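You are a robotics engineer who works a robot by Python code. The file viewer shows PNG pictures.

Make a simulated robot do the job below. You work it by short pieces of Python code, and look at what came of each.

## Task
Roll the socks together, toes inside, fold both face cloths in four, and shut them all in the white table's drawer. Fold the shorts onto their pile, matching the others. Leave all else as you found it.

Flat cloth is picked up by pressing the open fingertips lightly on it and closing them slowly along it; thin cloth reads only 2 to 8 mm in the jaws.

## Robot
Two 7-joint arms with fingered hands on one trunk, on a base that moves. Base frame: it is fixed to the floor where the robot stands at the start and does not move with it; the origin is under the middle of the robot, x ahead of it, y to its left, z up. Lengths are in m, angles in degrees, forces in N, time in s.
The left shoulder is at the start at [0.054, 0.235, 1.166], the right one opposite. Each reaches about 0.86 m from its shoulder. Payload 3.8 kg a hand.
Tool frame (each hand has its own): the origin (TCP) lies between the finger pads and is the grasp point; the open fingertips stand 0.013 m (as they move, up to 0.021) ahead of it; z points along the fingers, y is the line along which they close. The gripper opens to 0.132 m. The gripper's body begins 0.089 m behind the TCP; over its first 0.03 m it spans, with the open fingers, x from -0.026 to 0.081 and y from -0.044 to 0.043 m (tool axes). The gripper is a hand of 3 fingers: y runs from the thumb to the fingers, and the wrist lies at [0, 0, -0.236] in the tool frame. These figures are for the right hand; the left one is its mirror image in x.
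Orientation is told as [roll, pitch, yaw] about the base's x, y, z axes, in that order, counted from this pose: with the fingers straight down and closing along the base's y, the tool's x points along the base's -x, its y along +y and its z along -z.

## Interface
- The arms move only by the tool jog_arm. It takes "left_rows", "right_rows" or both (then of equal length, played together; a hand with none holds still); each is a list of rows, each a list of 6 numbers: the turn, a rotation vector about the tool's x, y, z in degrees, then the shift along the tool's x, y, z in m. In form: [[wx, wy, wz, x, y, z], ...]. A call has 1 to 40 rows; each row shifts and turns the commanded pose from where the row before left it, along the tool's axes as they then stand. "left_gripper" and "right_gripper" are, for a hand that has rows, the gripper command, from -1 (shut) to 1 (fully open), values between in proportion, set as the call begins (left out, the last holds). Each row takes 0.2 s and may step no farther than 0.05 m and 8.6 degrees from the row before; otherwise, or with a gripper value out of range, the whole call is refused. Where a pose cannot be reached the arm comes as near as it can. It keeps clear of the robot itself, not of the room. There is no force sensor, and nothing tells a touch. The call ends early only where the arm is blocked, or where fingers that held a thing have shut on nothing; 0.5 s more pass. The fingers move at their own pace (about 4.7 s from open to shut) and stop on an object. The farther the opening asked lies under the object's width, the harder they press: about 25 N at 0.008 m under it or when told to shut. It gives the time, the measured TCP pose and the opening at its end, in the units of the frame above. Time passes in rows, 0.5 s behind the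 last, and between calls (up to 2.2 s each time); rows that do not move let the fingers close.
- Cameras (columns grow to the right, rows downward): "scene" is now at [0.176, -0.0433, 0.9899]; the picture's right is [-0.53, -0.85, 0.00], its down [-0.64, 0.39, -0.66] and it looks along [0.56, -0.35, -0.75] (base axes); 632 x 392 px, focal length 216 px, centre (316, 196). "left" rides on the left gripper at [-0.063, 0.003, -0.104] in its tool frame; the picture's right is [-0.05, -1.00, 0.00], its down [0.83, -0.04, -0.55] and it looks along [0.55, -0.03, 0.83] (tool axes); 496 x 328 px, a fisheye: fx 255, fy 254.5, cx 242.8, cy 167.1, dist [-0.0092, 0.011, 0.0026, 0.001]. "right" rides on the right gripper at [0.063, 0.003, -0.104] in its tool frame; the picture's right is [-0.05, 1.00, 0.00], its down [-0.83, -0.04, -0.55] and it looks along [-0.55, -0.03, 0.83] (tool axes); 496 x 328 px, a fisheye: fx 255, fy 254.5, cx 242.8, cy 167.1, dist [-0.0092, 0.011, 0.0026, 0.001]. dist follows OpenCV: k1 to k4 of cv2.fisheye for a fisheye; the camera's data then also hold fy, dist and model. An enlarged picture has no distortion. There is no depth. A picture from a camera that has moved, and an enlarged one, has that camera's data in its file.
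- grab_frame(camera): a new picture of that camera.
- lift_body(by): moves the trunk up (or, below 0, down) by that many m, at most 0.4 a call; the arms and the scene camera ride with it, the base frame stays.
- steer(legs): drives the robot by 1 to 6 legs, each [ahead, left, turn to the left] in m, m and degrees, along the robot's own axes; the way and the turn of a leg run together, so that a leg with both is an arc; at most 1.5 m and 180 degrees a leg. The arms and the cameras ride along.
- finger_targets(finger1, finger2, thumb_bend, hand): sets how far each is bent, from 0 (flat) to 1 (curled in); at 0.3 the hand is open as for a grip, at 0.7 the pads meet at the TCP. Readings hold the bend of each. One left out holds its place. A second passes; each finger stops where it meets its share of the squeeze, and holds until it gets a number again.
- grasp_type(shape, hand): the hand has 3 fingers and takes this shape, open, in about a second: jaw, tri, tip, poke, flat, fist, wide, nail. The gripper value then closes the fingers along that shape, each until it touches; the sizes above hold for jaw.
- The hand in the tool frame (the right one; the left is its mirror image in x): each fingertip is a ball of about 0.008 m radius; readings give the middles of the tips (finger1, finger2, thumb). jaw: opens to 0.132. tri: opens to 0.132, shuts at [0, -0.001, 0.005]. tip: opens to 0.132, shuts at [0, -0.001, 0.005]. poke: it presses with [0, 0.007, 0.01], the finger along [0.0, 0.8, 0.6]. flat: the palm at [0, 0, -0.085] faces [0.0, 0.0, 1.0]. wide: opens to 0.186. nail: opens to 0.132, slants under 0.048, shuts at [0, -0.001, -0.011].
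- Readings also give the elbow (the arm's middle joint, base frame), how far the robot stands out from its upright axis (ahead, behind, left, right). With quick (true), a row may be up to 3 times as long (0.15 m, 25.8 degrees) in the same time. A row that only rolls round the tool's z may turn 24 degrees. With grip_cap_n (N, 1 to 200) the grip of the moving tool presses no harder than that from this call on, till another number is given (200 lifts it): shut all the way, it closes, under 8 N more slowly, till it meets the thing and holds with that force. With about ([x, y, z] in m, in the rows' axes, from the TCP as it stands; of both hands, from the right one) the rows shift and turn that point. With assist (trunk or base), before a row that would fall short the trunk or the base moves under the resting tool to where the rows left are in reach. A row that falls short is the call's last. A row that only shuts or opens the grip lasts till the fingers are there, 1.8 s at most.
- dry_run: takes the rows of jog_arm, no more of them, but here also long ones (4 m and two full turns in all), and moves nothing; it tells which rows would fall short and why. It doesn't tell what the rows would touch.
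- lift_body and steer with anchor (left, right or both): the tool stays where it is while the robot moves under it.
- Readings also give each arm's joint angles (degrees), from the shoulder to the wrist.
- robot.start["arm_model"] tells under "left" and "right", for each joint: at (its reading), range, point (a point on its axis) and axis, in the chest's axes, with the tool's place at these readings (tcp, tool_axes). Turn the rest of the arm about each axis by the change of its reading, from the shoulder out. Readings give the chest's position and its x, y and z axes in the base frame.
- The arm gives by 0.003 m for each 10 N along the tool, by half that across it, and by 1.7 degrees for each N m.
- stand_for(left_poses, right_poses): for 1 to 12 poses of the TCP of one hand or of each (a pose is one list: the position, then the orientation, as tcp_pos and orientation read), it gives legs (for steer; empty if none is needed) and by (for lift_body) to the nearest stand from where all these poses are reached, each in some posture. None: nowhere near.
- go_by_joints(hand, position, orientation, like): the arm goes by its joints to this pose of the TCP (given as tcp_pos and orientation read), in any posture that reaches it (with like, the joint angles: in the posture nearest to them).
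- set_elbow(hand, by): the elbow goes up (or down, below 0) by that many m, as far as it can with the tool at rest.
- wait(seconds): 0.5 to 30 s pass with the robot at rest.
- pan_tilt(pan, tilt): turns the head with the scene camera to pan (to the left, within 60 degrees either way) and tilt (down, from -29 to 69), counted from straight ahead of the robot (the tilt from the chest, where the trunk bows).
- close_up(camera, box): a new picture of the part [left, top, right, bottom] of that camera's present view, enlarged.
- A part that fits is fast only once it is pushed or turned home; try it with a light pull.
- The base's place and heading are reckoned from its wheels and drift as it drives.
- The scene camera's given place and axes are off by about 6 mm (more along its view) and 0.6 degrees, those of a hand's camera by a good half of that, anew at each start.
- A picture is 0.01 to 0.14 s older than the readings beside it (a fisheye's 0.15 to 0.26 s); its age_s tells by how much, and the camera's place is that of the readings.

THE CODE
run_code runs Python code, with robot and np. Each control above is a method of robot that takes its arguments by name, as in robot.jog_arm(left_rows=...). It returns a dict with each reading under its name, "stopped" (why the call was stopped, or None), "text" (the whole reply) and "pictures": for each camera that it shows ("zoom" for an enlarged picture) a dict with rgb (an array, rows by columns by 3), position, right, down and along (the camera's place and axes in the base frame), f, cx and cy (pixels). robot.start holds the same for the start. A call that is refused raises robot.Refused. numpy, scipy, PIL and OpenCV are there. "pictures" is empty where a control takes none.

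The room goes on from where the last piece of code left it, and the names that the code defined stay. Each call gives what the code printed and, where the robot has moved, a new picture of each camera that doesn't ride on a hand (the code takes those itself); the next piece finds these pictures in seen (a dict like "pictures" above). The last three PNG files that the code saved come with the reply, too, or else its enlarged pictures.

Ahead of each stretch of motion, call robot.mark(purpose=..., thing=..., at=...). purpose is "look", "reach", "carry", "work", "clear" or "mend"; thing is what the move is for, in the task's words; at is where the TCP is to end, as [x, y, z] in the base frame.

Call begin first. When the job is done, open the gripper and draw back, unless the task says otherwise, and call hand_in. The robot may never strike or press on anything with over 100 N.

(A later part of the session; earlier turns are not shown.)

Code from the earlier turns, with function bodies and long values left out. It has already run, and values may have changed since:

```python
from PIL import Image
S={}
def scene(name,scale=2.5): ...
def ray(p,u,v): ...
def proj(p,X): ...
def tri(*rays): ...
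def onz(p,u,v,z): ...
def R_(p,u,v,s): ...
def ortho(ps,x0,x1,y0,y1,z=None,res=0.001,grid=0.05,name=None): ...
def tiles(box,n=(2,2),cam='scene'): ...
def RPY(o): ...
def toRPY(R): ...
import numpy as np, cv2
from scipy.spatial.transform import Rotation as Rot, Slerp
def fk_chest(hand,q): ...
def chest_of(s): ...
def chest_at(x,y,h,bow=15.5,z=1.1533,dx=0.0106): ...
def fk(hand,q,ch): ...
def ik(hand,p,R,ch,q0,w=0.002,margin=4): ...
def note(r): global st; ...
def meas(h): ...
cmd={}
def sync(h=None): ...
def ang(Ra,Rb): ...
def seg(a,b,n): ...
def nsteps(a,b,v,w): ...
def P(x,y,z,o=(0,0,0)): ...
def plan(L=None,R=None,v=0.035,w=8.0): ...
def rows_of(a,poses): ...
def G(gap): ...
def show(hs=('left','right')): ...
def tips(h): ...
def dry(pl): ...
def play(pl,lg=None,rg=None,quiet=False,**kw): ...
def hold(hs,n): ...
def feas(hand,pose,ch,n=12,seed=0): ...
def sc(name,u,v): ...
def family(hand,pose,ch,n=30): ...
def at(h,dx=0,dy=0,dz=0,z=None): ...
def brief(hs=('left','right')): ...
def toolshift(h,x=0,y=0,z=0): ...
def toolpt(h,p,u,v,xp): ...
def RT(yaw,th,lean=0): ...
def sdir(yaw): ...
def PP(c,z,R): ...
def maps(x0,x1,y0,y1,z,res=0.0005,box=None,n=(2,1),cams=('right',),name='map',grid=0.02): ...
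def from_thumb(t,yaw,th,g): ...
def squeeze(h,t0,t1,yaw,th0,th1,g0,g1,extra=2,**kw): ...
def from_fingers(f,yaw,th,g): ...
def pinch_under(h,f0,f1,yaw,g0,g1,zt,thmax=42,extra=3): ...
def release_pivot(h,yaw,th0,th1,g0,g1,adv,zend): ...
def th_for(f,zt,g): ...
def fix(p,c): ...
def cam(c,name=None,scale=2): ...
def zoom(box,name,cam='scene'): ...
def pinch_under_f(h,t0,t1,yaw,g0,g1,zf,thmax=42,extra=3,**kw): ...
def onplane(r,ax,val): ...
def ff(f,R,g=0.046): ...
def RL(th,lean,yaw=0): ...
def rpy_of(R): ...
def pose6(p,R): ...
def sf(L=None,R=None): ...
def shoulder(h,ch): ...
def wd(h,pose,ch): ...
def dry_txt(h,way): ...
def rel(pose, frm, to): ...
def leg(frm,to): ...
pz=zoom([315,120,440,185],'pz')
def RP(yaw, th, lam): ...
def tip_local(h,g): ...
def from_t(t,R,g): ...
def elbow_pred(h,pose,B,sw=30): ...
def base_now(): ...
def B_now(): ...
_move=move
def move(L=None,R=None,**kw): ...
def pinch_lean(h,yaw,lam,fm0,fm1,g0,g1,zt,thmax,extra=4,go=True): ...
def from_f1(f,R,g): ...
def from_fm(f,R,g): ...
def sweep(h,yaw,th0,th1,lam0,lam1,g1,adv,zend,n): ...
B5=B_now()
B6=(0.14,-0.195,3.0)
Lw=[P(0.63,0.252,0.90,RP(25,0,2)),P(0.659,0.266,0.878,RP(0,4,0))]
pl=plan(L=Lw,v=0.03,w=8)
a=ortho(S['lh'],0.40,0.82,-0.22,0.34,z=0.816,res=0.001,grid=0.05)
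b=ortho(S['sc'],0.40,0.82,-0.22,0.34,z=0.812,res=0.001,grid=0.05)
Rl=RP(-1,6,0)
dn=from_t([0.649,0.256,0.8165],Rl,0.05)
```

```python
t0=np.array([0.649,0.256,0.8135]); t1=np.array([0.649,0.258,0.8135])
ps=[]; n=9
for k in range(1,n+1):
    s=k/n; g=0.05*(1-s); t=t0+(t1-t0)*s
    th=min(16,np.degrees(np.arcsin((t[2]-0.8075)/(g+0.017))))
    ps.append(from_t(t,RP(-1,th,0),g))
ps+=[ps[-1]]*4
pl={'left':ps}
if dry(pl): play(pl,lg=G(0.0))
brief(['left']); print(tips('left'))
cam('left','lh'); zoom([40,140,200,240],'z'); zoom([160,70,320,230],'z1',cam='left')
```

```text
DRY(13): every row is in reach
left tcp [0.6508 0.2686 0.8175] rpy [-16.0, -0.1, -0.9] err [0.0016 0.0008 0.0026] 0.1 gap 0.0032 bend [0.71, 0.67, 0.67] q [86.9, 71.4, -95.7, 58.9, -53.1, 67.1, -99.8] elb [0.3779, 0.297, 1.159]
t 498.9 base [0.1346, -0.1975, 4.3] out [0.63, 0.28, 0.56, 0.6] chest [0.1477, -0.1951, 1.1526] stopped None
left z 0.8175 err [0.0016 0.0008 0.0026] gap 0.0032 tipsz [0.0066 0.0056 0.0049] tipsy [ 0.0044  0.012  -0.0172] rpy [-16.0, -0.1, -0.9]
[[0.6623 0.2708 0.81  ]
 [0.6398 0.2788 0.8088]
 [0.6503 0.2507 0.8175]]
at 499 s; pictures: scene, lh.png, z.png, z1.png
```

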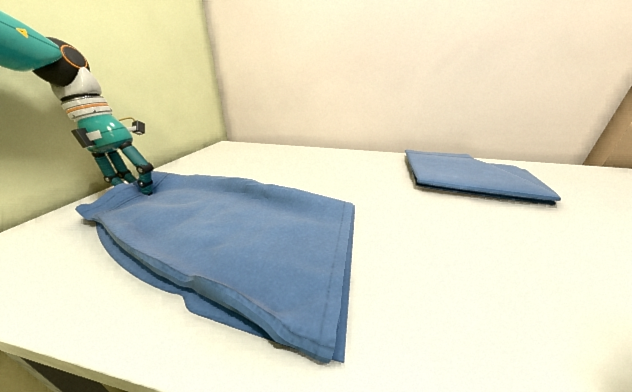

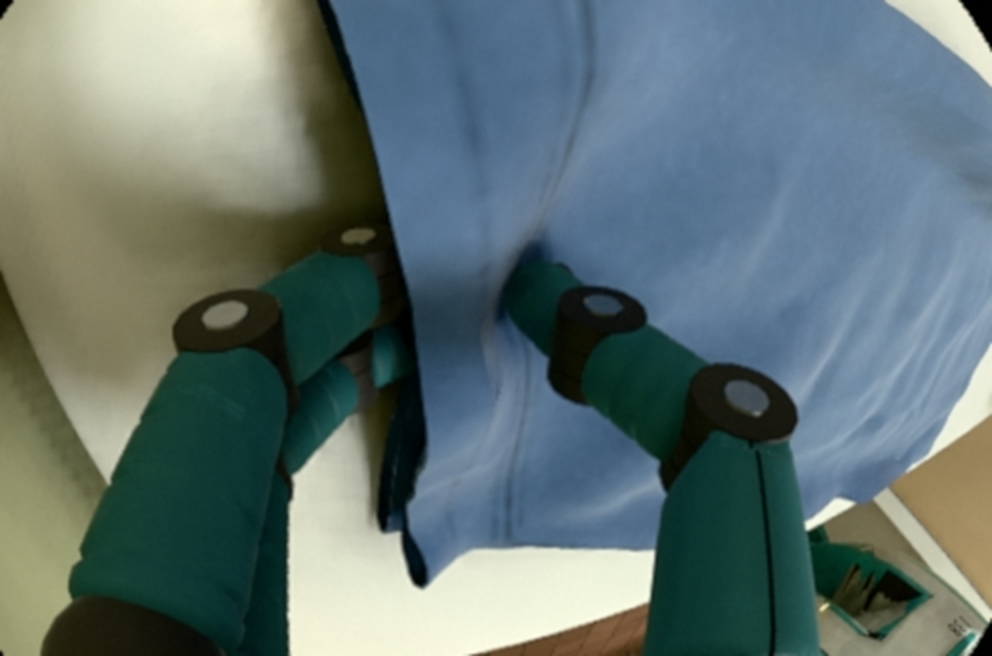

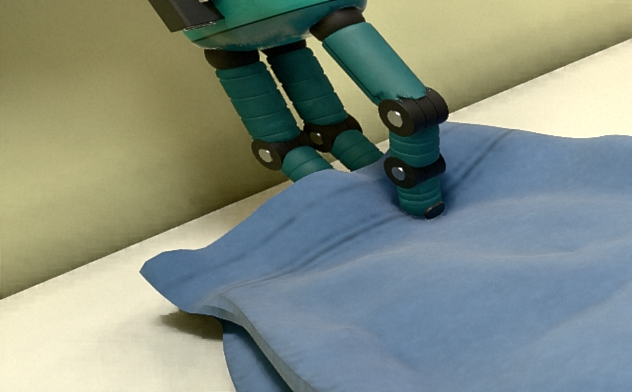

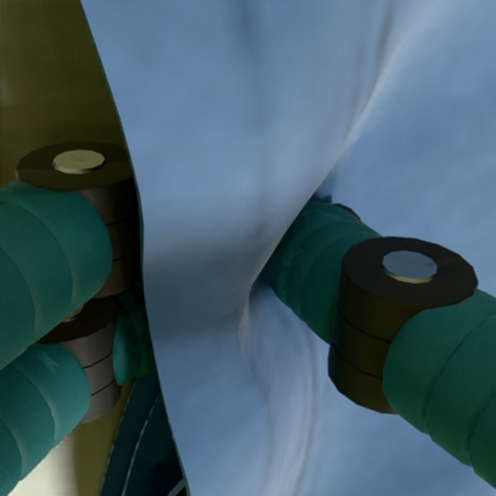

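```python
robot.mark(purpose='work',thing='shorts',at=[0.632,-0.135,0.84])
move(L=[P(0.649,0.258,0.85,RP(-1,14,0)),P(0.647,0.232,0.905,RP(-1,10,0))],v=0.018,quiet=True)
brief(['left'])
cam('left','lh'); zoom([30,70,230,250],'z')
```

```text
DRY(7): every row is in reach
left z 0.9051 err [0.0003 0.0002 0.0001] gap 0.003 tipsz [0.0054 0.0038 0.0031] tipsy [ 0.004   0.0057 -0.0111] rpy [-10.0, 0.2, -0.8]
at 502 s; pictures: scene, lh.png, z.png
```

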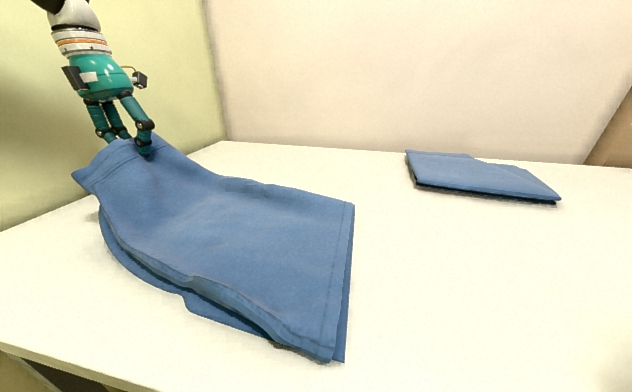

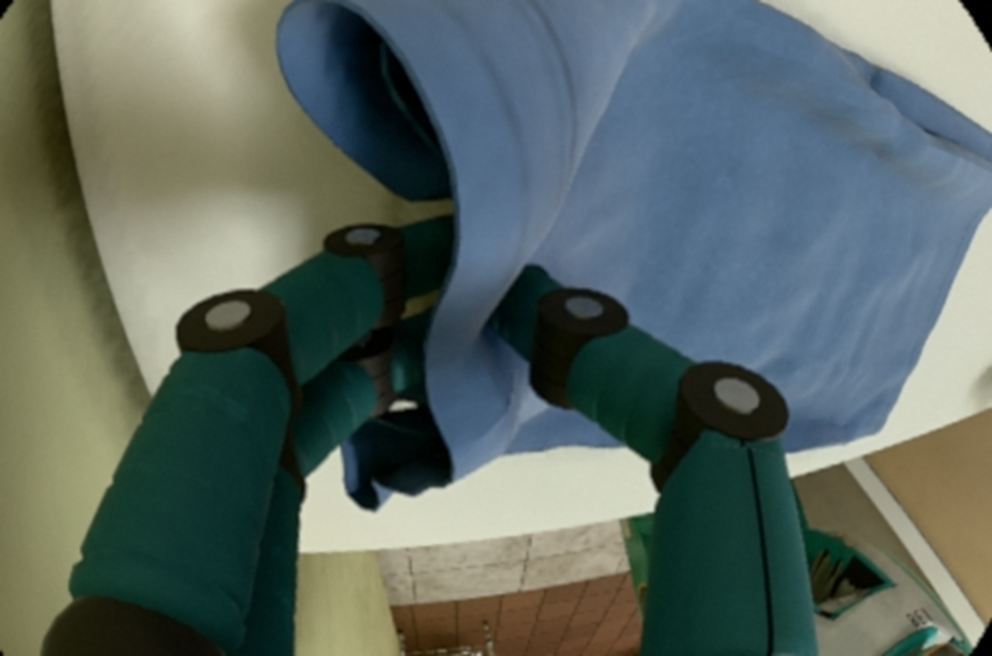

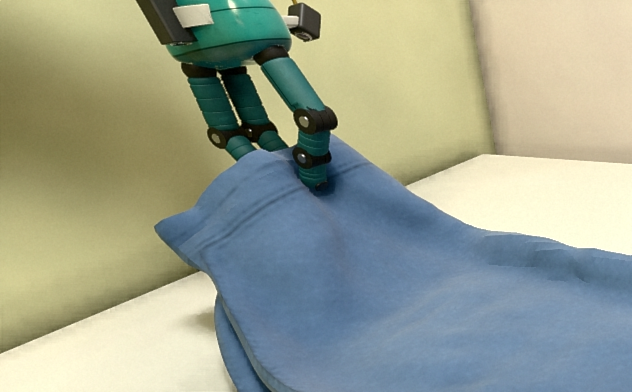

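```python
zoom([130,0,270,140],'z1',cam='left'); zoom([150,140,280,270],'z2',cam='left'); cam('right','rh')
```

```text
at 502 s; pictures: z1.png, z2.png, rh.png
```

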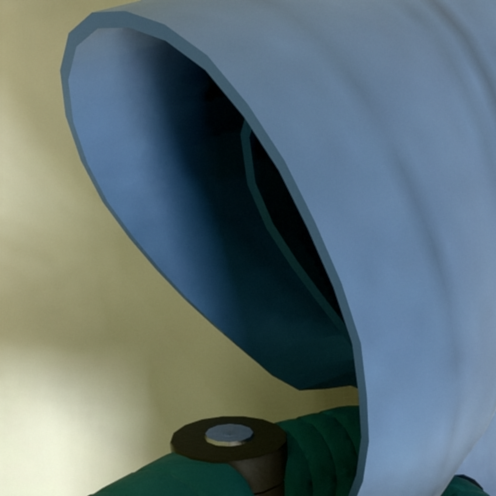

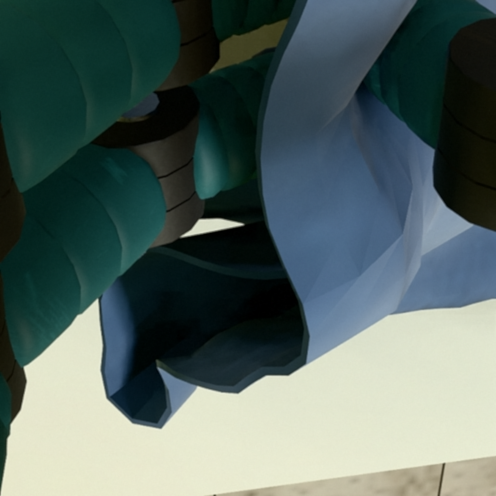

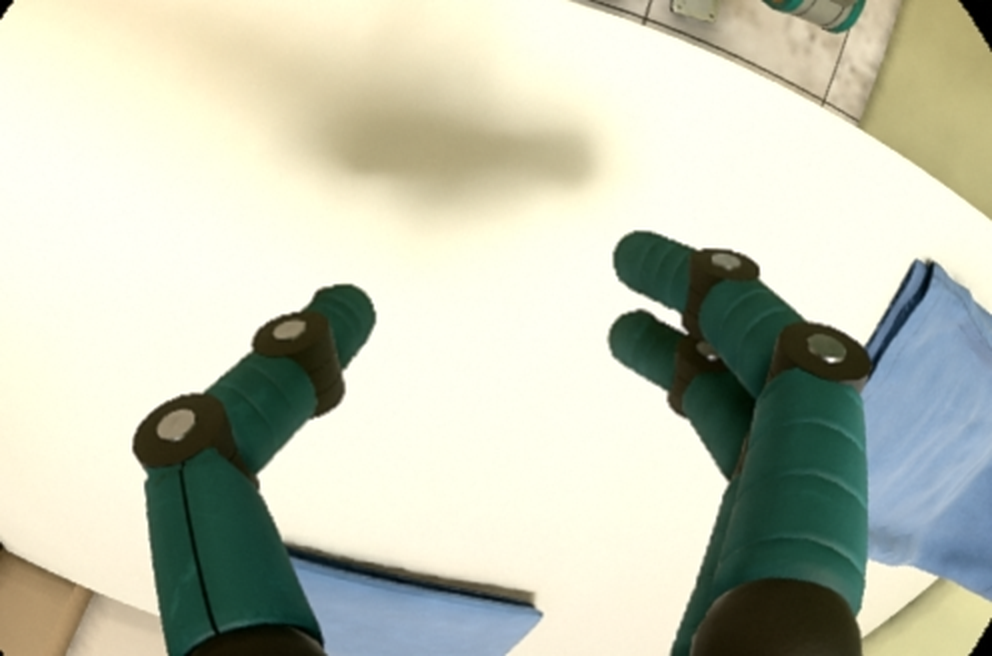

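```python
Lw=[P(0.645,0.18,0.96,RP(-1,2,0)),P(0.642,0.10,0.992,RP(-2,-8,0)),P(0.639,0.02,0.99,RP(-3,-18,0)),P(0.636,-0.055,0.95,RP(-3,-28,0)),P(0.633,-0.105,0.895,RP(-4,-35,0))]
move(L=Lw,v=0.026)
cam('left','lh'); cam('scene','sc')
```

```text
DRY(18): every row is in reach
left tcp [ 0.6326 -0.1048  0.8949] rpy [35.1, -0.1, -4.0] err [-0.0004  0.0002 -0.0001] 0.1 gap 0.003 bend [0.71, 0.71, 0.68] q [118.2, 17.3, -107.9, 72.5, -81.4, 93.6, -23.7] elb [0.492, -0.005, 1.218]
t 505.8 base [0.1346, -0.1975, 4.3] out [0.58, 0.28, 0.31, 0.6] chest [0.1478, -0.1946, 1.1531] stopped None
at 506 s; pictures: scene, lh.png, sc.png
```

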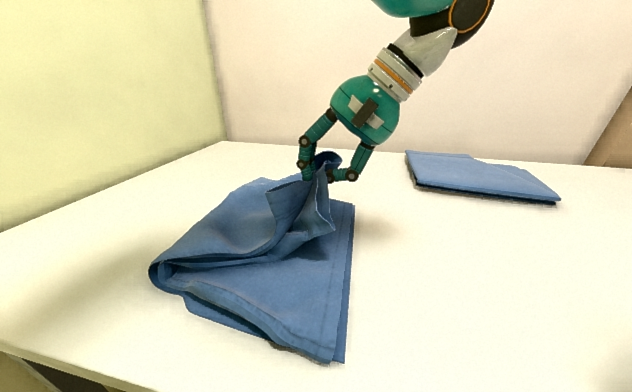

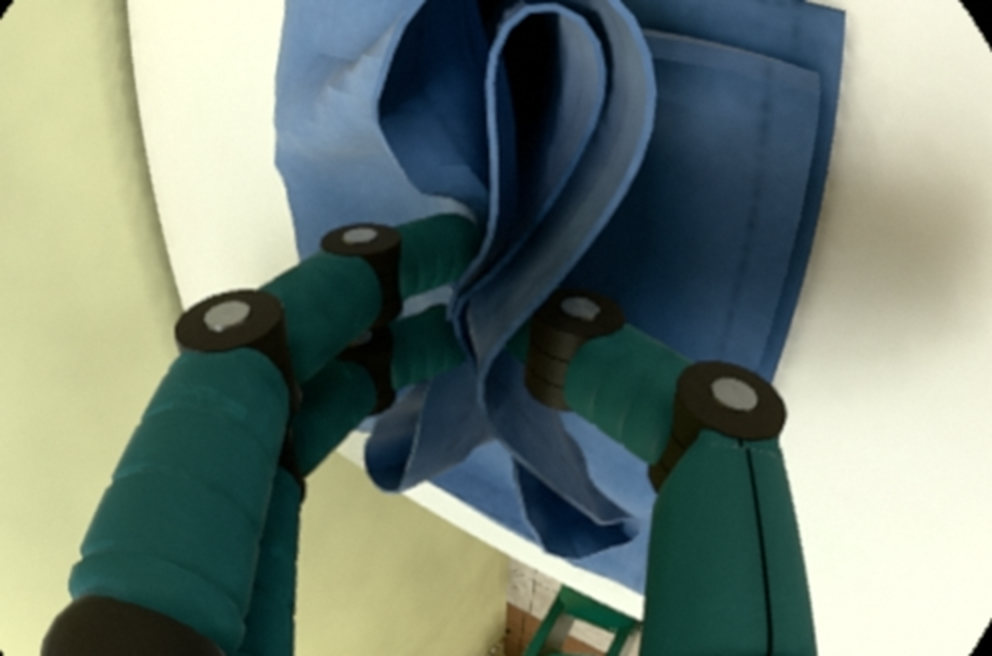

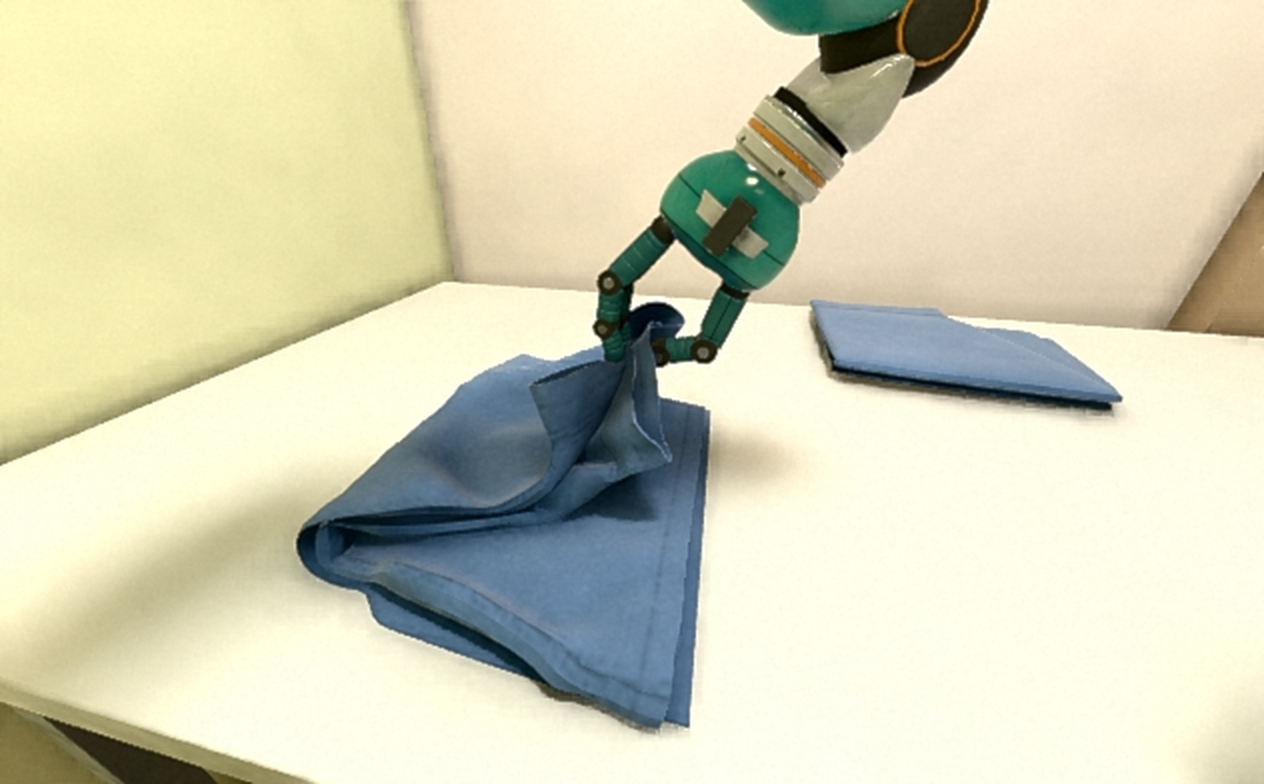

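```python
print('fold near',onz(S['sc'],298/2,545/2,0.815),'hem',onz(S['sc'],690/2,724/2,0.806),onz(S['sc'],709/2,411/2,0.806))
print('fold via left',onz(S['lh'],277/2,100/2,0.82),'hems',onz(S['lh'],845/2,12/2,0.806),onz(S['lh'],819/2,72/2,0.812))
Lw=[P(0.632,-0.122,0.868,RP(-4,-44,0)),P(0.631,-0.132,0.848,RP(-4,-50,0))]
move(L=Lw,v=0.018)
cam('left','lh'); zoom([130,130,380,300],'z')
```

```text
fold near [0.4805 0.0717 0.815 ] hem [ 0.4393 -0.1721  0.806 ] [ 0.712  -0.1653  0.806 ]
fold via left [0.6721 0.085  0.82  ] hems [ 0.7158 -0.1775  0.806 ] [ 0.6948 -0.171   0.812 ]
DRY(4): every row is in reach
left tcp [ 0.6317 -0.1313  0.8479] rpy [50.3, 0.0, -3.8] err [ 0.0007  0.0007 -0.0001] 0.4 gap 0.003 bend [0.71, 0.71, 0.68] q [110.7, -3.4, -115.7, 46.6, -84.8, 102.8, -29.2] elb [0.467, -0.0969, 1.1379]
t 507.8 base [0.1346, -0.1976, 4.3] out [0.57, 0.28, 0.32, 0.6] chest [0.1479, -0.195, 1.1531] stopped None
at 508 s; pictures: scene, lh.png, z.png
```

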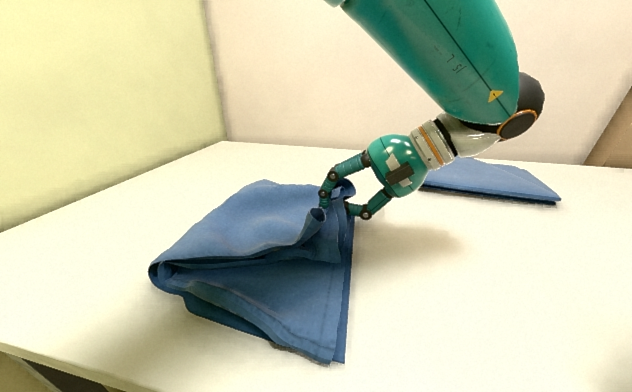

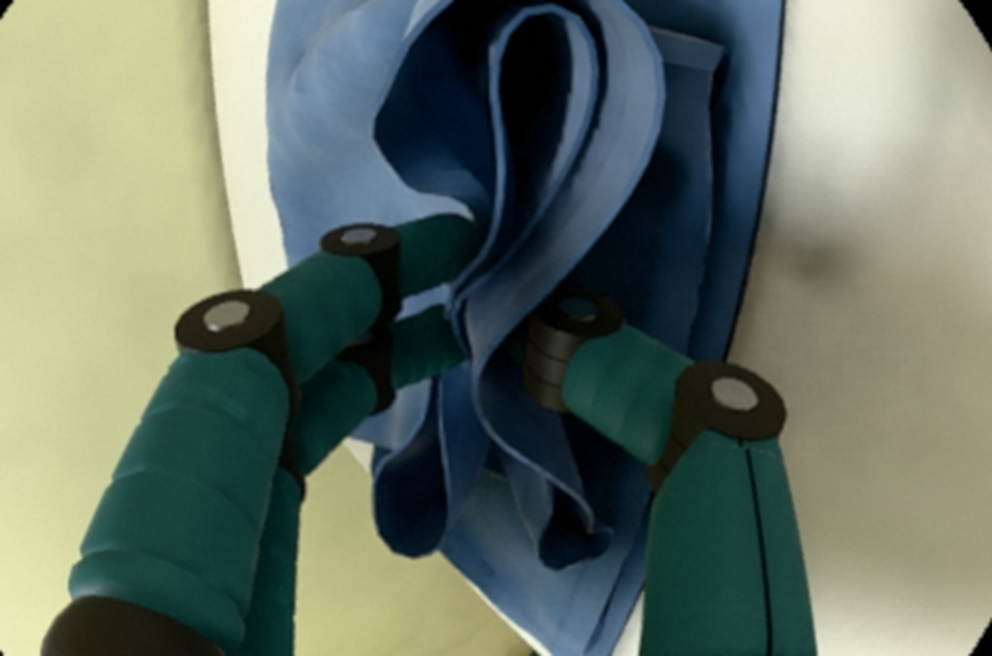

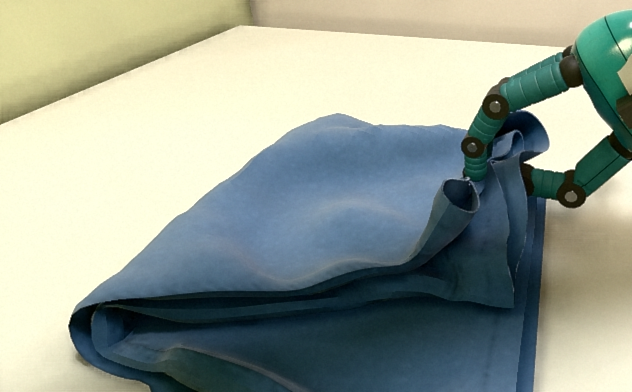

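```python
move(L=[P(0.630,-0.153,0.846,RP(-4,-48,0))],v=0.011,quiet=True)
p,R=cmd['left']; f0=p+R@np.array([0,0.008,0.005]); f1=f0+[-0.002,-0.028,0]; f1[2]=0.836
ps=[]; n=11
for k in range(1,n+1):
    s=k/n; g=float(np.clip((k-2)*0.0056,0,0.045)); R=RP(-4,-48+45*s,0)
    f=f0+(f1-f0)*np.array([s**1.5,s**1.5,s])
    ps.append(from_fm(f,R,g))
print(f0,f1,[round((p+R@np.array([0,-np.clip((k-1)*0.0056,0,0.045)/2-0.009,0.004]))[2],3) for k,(p,R) in enumerate(ps)])
robot.mark(purpose='clear',thing='shorts',at=[0.63,-0.19,0.89])
pl={'left':ps}
if dry(pl): play(pl,lg=G(0.045))
cam('left','lh'); zoom([130,130,380,300],'z')
```

```text
DRY(2): every row is in reach
[ 0.6306 -0.144   0.8486] [ 0.6286 -0.172   0.836 ] [np.float64(0.836), np.float64(0.836), np.float64(0.833), np.float64(0.83), np.float64(0.828), np.float64(0.827), np.float64(0.827), np.float64(0.827), np.float64(0.828), np.float64(0.831), np.float64(0.834)]
DRY(11): every row is in reach
left tcp [ 0.6264 -0.2019  0.8394] rpy [3.2, 0.2, -4.2] err [-0.0001  0.0007  0.    ] 0.3 gap 0.0437 bend [0.57, 0.57, 0.57] q [109.5, 22.3, -98.0, 75.4, -79.9, 70.9, -24.9] elb [0.499, 0.0341, 1.1819]
t 511.4 base [0.1346, -0.1975, 4.3] out [0.58, 0.28, 0.3, 0.6] chest [0.1479, -0.195, 1.1531] stopped None
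at 511 s; pictures: scene, lh.png, z.png
```

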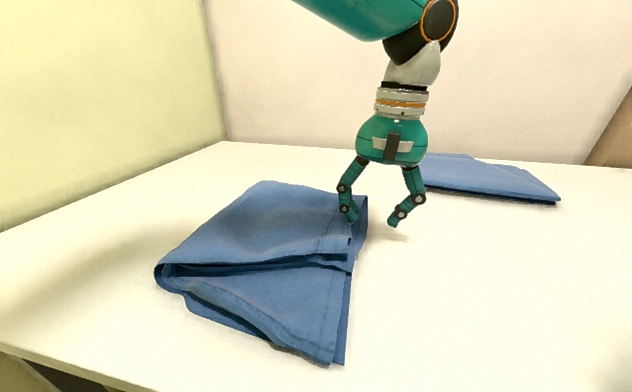

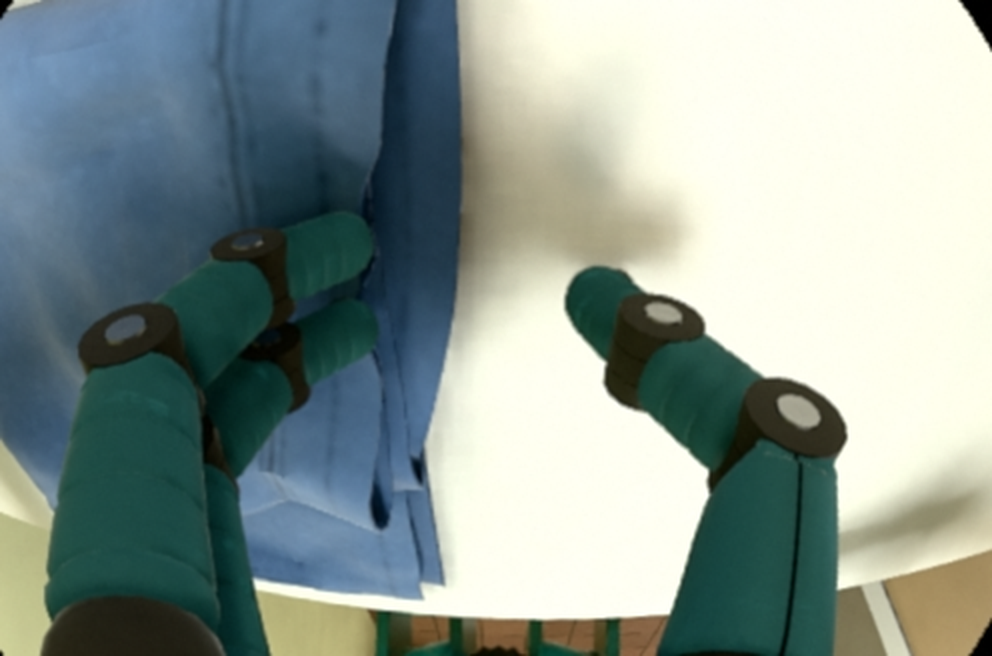

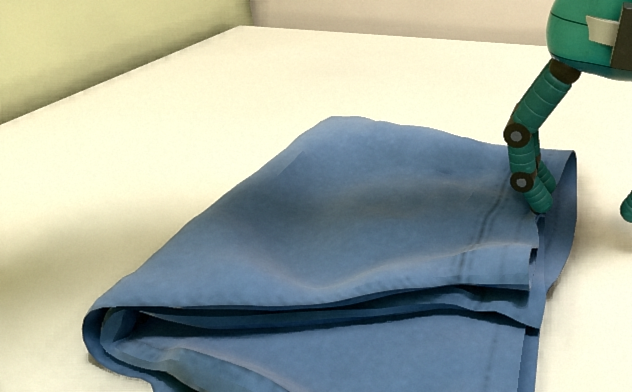

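```python
robot.mark(purpose='reach',thing='folded shorts',at=[0.70,0.03,0.825])
move(L=[P(0.632,-0.195,0.875,RP(-3,-2,0)),P(0.675,-0.09,0.925,RP(-1,2,-3)),P(0.70,0.0,0.925,RP(0,6,-5))],v=0.035,lg=G(0.06))
cam('left','lh'); cam('scene','sc'); cam('right','rh')
a=ortho(S['lh'],0.40,0.82,-0.26,0.14,z=0.825,res=0.001,grid=0.05); b=ortho(S['sc'],0.40,0.82,-0.26,0.14,z=0.82,res=0.001,grid=0.05)
Image.fromarray(np.hstack([a,b])).save('map.png')
zp=zoom([395,130,575,230],'zp')
```

```text
DRY(9): every row is in reach
left tcp [0.7004 0.0007 0.9253] rpy [-6.1, 4.9, -0.5] err [0.0004 0.0007 0.0003] 0.1 gap 0.0594 bend [0.52, 0.52, 0.52] q [106.3, 48.8, -91.4, 68.8, -68.1, 79.5, -55.3] elb [0.4671, 0.177, 1.209]
t 513.7 base [0.1345, -0.1975, 4.3] out [0.67, 0.28, 0.43, 0.6] chest [0.1475, -0.195, 1.1538] stopped None
at 514 s; pictures: scene, rh.png, map.png, zp.png
```

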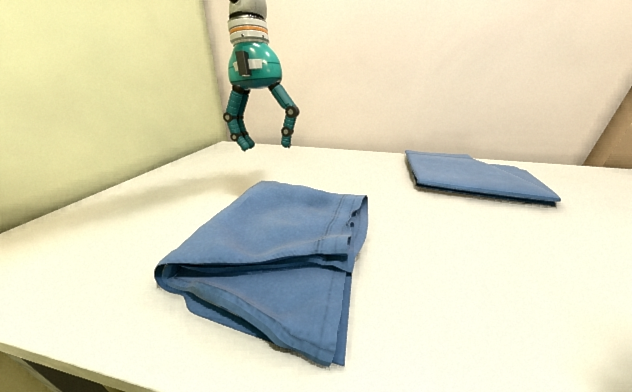

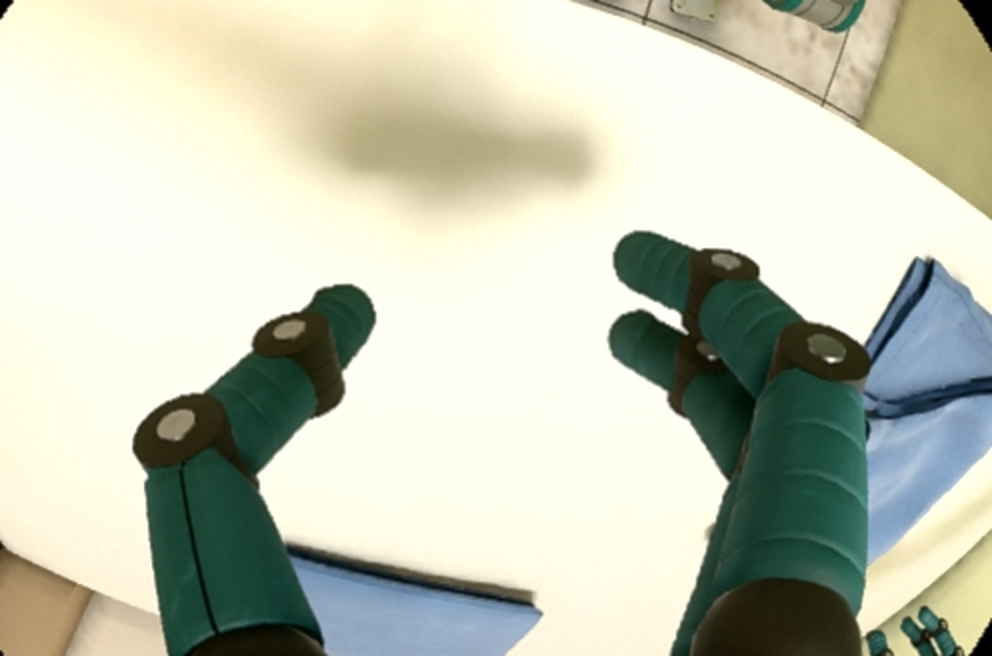

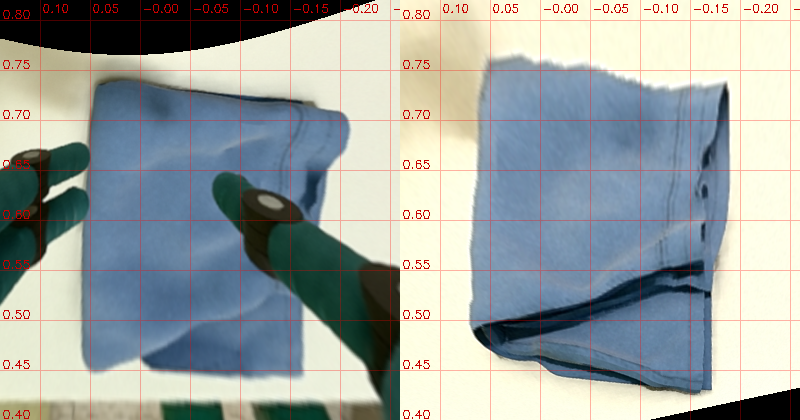

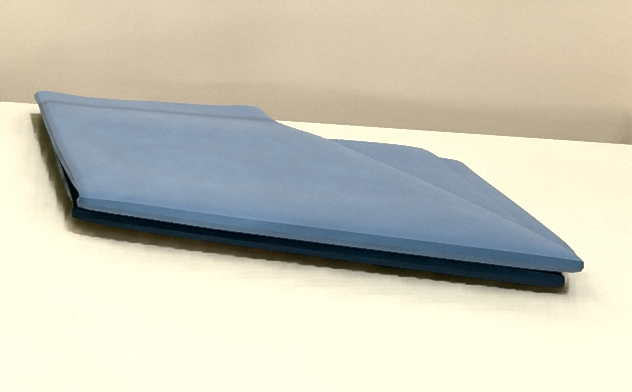

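```python
for nm,a,b in [('near-left',(80,202),(67,212)),('near-right',(582,264),(548,262)),('waist-left',(36,94),(116,116)),('waist-right',(260,108),(357,127)),('hem-right1',(425,148),(506,165)),('hem-right2',(460,160),(536,175)),('low near-left',(74,213),(71,229)),('low near-right',(563,282),(552,276))]:
    print(nm,tri(R_(zp,*a,1),R_(pz,*b,1)))
print('rh near-left',tri(R_(zp,80,202,1),R_(S['rh'],541,612,2)))
Image.fromarray(ortho([zp],0.74,1.12,-0.66,-0.24,z=0.835,res=0.0007,grid=0.05)).save('map.png')
zoom([145,170,300,330],'z')
```

```text
near-left (array([ 0.8474, -0.3068,  0.8147]), [0.0027, 0.0027])
near-right (array([ 0.8319, -0.5858,  0.8048]), [0.0002, 0.0002])
waist-left (array([ 1.1416, -0.3214,  0.8072]), [0.0035, 0.0035])
waist-right (array([ 1.1222, -0.5175,  0.8101]), [0.0023, 0.0023])
hem-right1 (array([ 1.0472, -0.6159,  0.8038]), [0.0013, 0.0013])
hem-right2 (array([ 1.0299, -0.6328,  0.8013]), [0.0016, 0.0016])
low near-left (array([ 0.8619, -0.3085,  0.7996]), [0.0023, 0.0023])
low near-right (array([ 0.8475, -0.595 ,  0.7879]), [0.0033, 0.0033])
rh near-left (array([ 0.826 , -0.3001,  0.8229]), [0.002, 0.002])
at 514 s; pictures: map.png, z.png
```

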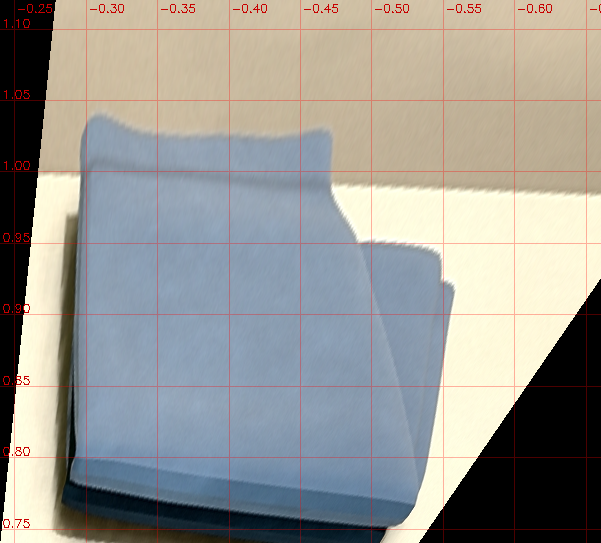

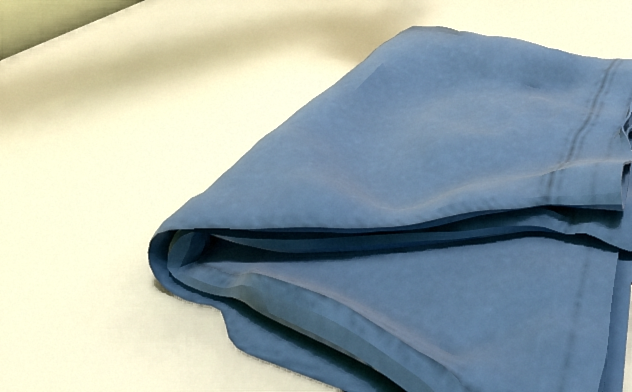

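```python
YW=2.0
tL=np.array([0.686,0.012,0.827]); tR=np.array([0.528,0.020,0.828])
def pinch2(g0,g1,thmax,zf,lam,t0,t1,n):
    ps=[]
    for k in range(1,n+1):
        s=k/n; g=g0+(g1-g0)*s; t=t0+(t1-t0)*s
        th=min(thmax,np.degrees(np.arcsin((t[2]-zf)/(g+0.017))))
        ps.append(from_t(t,RP(YW,th,lam),g))
    return ps
hL=from_t(tL+[0,0,0.05],RP(YW,13,-3),0.052); hR=from_t(tR+[0,0,0.05],RP(YW,13,4),0.052)
dL=from_t(tL,RP(YW,13,-3),0.052); dR=from_t(tR,RP(YW,13,4),0.052)
for thm in (16,20,24,28):
    eL=from_t(tL,RP(YW,thm,-3),0.01); eR=from_t(tR,RP(YW,thm,4),0.01)
    print(thm,end=' '); dry(plan(L=[P(0.70,0.02,0.91,RP(1,9,-4)),hL,dL,eL],R=[P(0.50,-0.15,0.92,RP(8,5,2)),hR,dR,eR],v=0.045,w=8))
```

```text
16 DRY(15): right hand would fall short: row 14 (row 14: joint 2 at its end (1 is at the shoulder); short by 0.01 m and 0.0 degrees; another posture of the arm reaches the last pose; with assist the robot looks for a place from which the rows are in reach)
20 DRY(15): right hand would fall short: row 14, 15 (row 14: joint 2 at its end (1 is at the shoulder); short by 0.01 m and 0.0 degrees; the last pose is in reach with the trunk moved by -0.2 m; with assist the robot looks for a place from which the rows are in reach)
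24 DRY(16): right hand would fall short: row 14, 15, 16 (row 14: joint 2 at its end (1 is at the shoulder); short by 0.01 m and 0.0 degrees; the last pose is in reach with the trunk moved by -0.25 m; with assist the robot looks for a place from which the rows are in reach)
28 DRY(16): right hand would fall short: row 14, 15, 16 (row 14: joint 2 at its end (1 is at the shoulder); short by 0.01 m and 0.0 degrees; the last pose is in reach with the trunk moved by -0.25 m; with assist the robot looks for a place from which the rows are in reach)
at 514 s; pictures: scene
```

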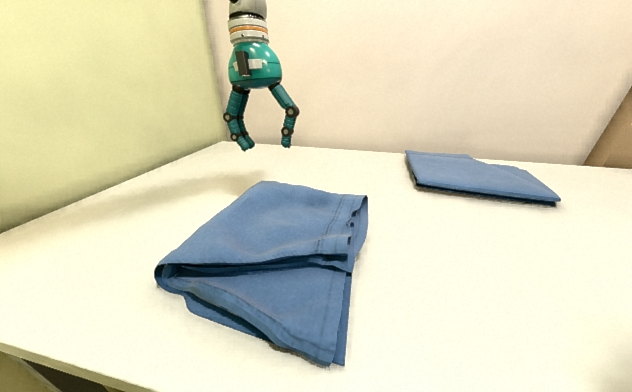

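```python
def pair(mid,z,yaw,thL,thR,lL,lR,sp=0.158):
    e=np.array([np.cos(np.radians(yaw)),np.sin(np.radians(yaw)),0]); m=np.array([mid[0],mid[1],z])
    return (m+e*sp/2,RP(yaw,thL,lL)),(m-e*sp/2,RP(yaw,thR,lR))
def seqs(thm):
    eL=from_t(tL,RP(YW,thm,-3),0.01); eR=from_t(tR,RP(YW,thm,4),0.01)
    L=[P(0.70,0.02,0.91,RP(1,9,-4)),hL,dL,eL]; R=[P(0.50,-0.15,0.92,RP(8,5,2)),hR,dR,eR]
    for a in [((0.607,0.0),0.92,2,12,8,-3,4),((0.607,-0.05),1.01,2,2,-5,-3,4),((0.61,-0.10),1.09,8,0,-8,-3,4),((0.64,-0.13),1.10,30,12,8,-3,4),((0.68,-0.13),1.10,60,28,28,-3,4),((0.72,-0.13),1.10,92,42,42,-3,4)]:
        l,r=pair(*a); L.append(l); R.append(r)
    return L,R
Bc=B_now()
for Bv in [(0.13,-0.13,8),(0.12,-0.12,12),(0.14,-0.16,14),(0.12,-0.10,8)]:
    L,R=seqs(24)
    el=max(elbow_pred('left',p_,Bv)[1][1] for p_ in L)
    L2=[rel(p_,Bv,Bc) for p_ in L]; R2=[rel(p_,Bv,Bc) for p_ in R]
    def rows(h,way):
        a=cmd[h]; out=[]
        for b in way:
            out.append([float(v) for v in list(Rot.from_matrix(a[1].T@b[1]).as_rotvec(degrees=True))+list(a[1].T@(b[0]-a[0]))]); a=b
        return out
    t=robot.dry_run(left_rows=rows('left',L2),right_rows=rows('right',R2))['text']
    print(Bv,round(el,3),[l[:230] for l in t.split('\n') if 'fingertips' not in l][:2])
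```

```text
(0.13, -0.13, 8) 0.24 ['every row is in reach']
(0.12, -0.12, 12) 0.219 ['left hand would fall short: row 7 (row 7: the arm is stretched; short by 0.011 m and 1.0 degrees; another posture of the arm reaches the last pose; with assist the robot looks for a place from which the rows are in reach)']
(0.14, -0.16, 14) 0.212 ['every row is in reach']
(0.12, -0.1, 8) 0.245 ['every row is in reach']
at 514 s; pictures: scene
```

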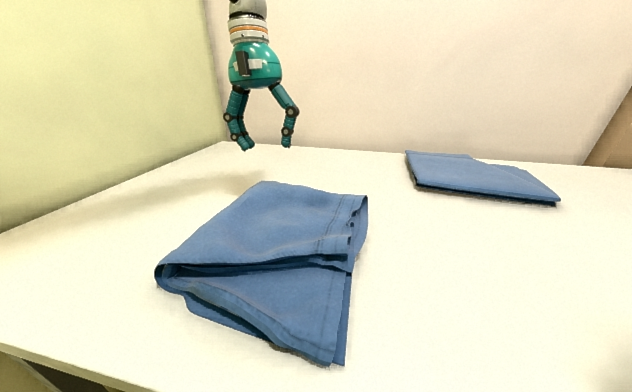

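```python
B6=B_now(); B7=(0.135,-0.128,8.0)
note(robot.steer(legs=[leg(B6,B7)])); sync(); show()
pl_=cam('left','lh')
Image.fromarray(ortho(S['lh'],0.42,0.78,-0.22,0.14,z=0.822,res=0.0007,grid=0.02)).save('map.png')
```

```text
left tcp [0.6879 0.1045 0.9249] rpy [-6.0, 4.8, 3.1] err [0. 0. 0.] 0.0 gap 0.0594 bend [0.52, 0.52, 0.52] q [106.4, 48.7, -91.4, 68.9, -68.2, 79.5, -55.1] elb [0.444, 0.265, 1.2089]
right tcp [ 0.4878 -0.3473  0.9251] rpy [0.0, -0.3, 20.5] err [0. 0. 0.] 0.0 gap 0.0594 bend [0.52, 0.52, 0.52] q [87.5, 92.5, -73.2, 141.1, 93.0, -77.7, -33.7] elb [0.3921, -0.6247, 1.222]
t 515.3 base [0.1376, -0.1267, 7.9] out [0.67, 0.28, 0.43, 0.6] chest [0.1486, -0.1251, 1.1537] stopped None
at 515 s; pictures: scene, lh.png, map.png
```

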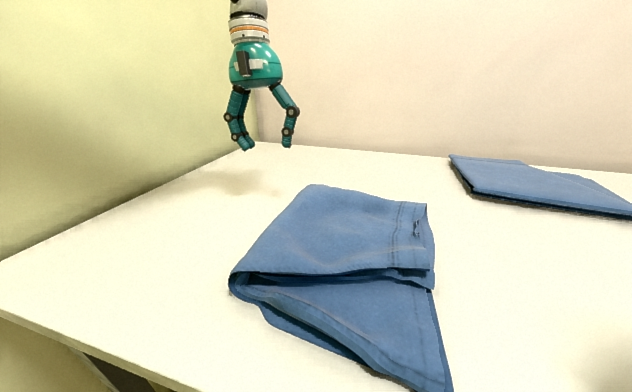

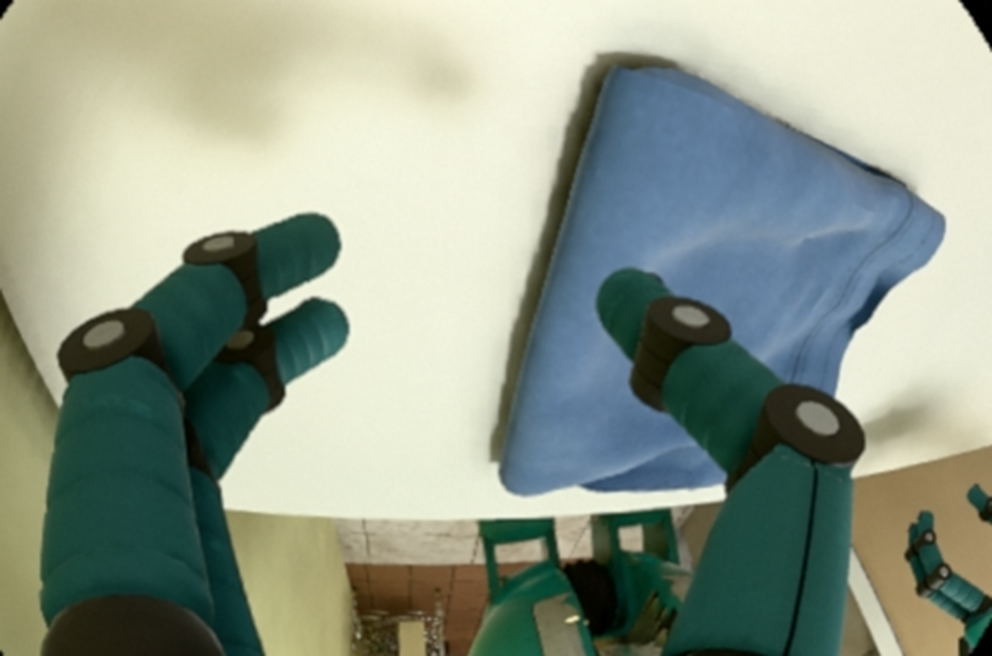

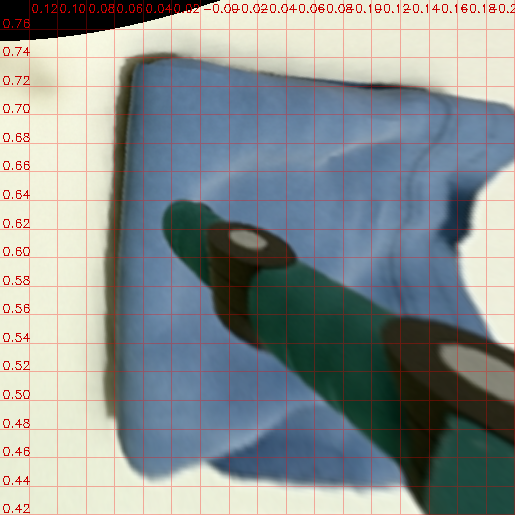

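```python
YW=-3.0
tL=np.array([0.684,0.004,0.827]); tR=np.array([0.526,0.014,0.828])
hL=from_t(tL+[0,0,0.045],RP(YW,13,-2),0.052); hR=from_t(tR+[0,0,0.045],RP(YW,13,3),0.052)
dL=from_t(tL,RP(YW,13,-2),0.052); dR=from_t(tR,RP(YW,13,3),0.052)
move(L=[P(0.686,0.06,0.90,RP(0,10,-3)),hL],R=[P(0.515,-0.09,0.915,RP(5,7,2)),hR],v=0.04,lg=G(0.052),rg=G(0.052),quiet=True)
cam('right','rh')
move(L=[dL],R=[dR],v=0.013,quiet=True)
brief(['left','right']); print(tips('left')); print(tips('right'))
cam('scene','sc'); cam('left','lh')
```

```text
DRY(11): every row is in reach
DRY(4): every row is in reach
left z 0.8232 err [ 0.0003 -0.0004  0.0002] gap 0.0513 tipsz [0.0053 0.0052 0.0043] tipsy [ 0.0339  0.0345 -0.0359] rpy [-13.0, 2.0, -3.5]
right z 0.8254 err [-0.0007  0.0002  0.0014] gap 0.0508 tipsz [0.0048 0.0046 0.0036] tipsy [ 0.033   0.0339 -0.0352] rpy [-12.9, -2.9, -2.3]
[[0.6999 0.0696 0.81  ]
 [0.6764 0.0716 0.8108]
 [0.6847 0.0026 0.8271]]
[[0.5173 0.0807 0.8128]
 [0.5405 0.0807 0.814 ]
 [0.5252 0.0141 0.8297]]
at 519 s; pictures: scene, rh.png, sc.png, lh.png
```

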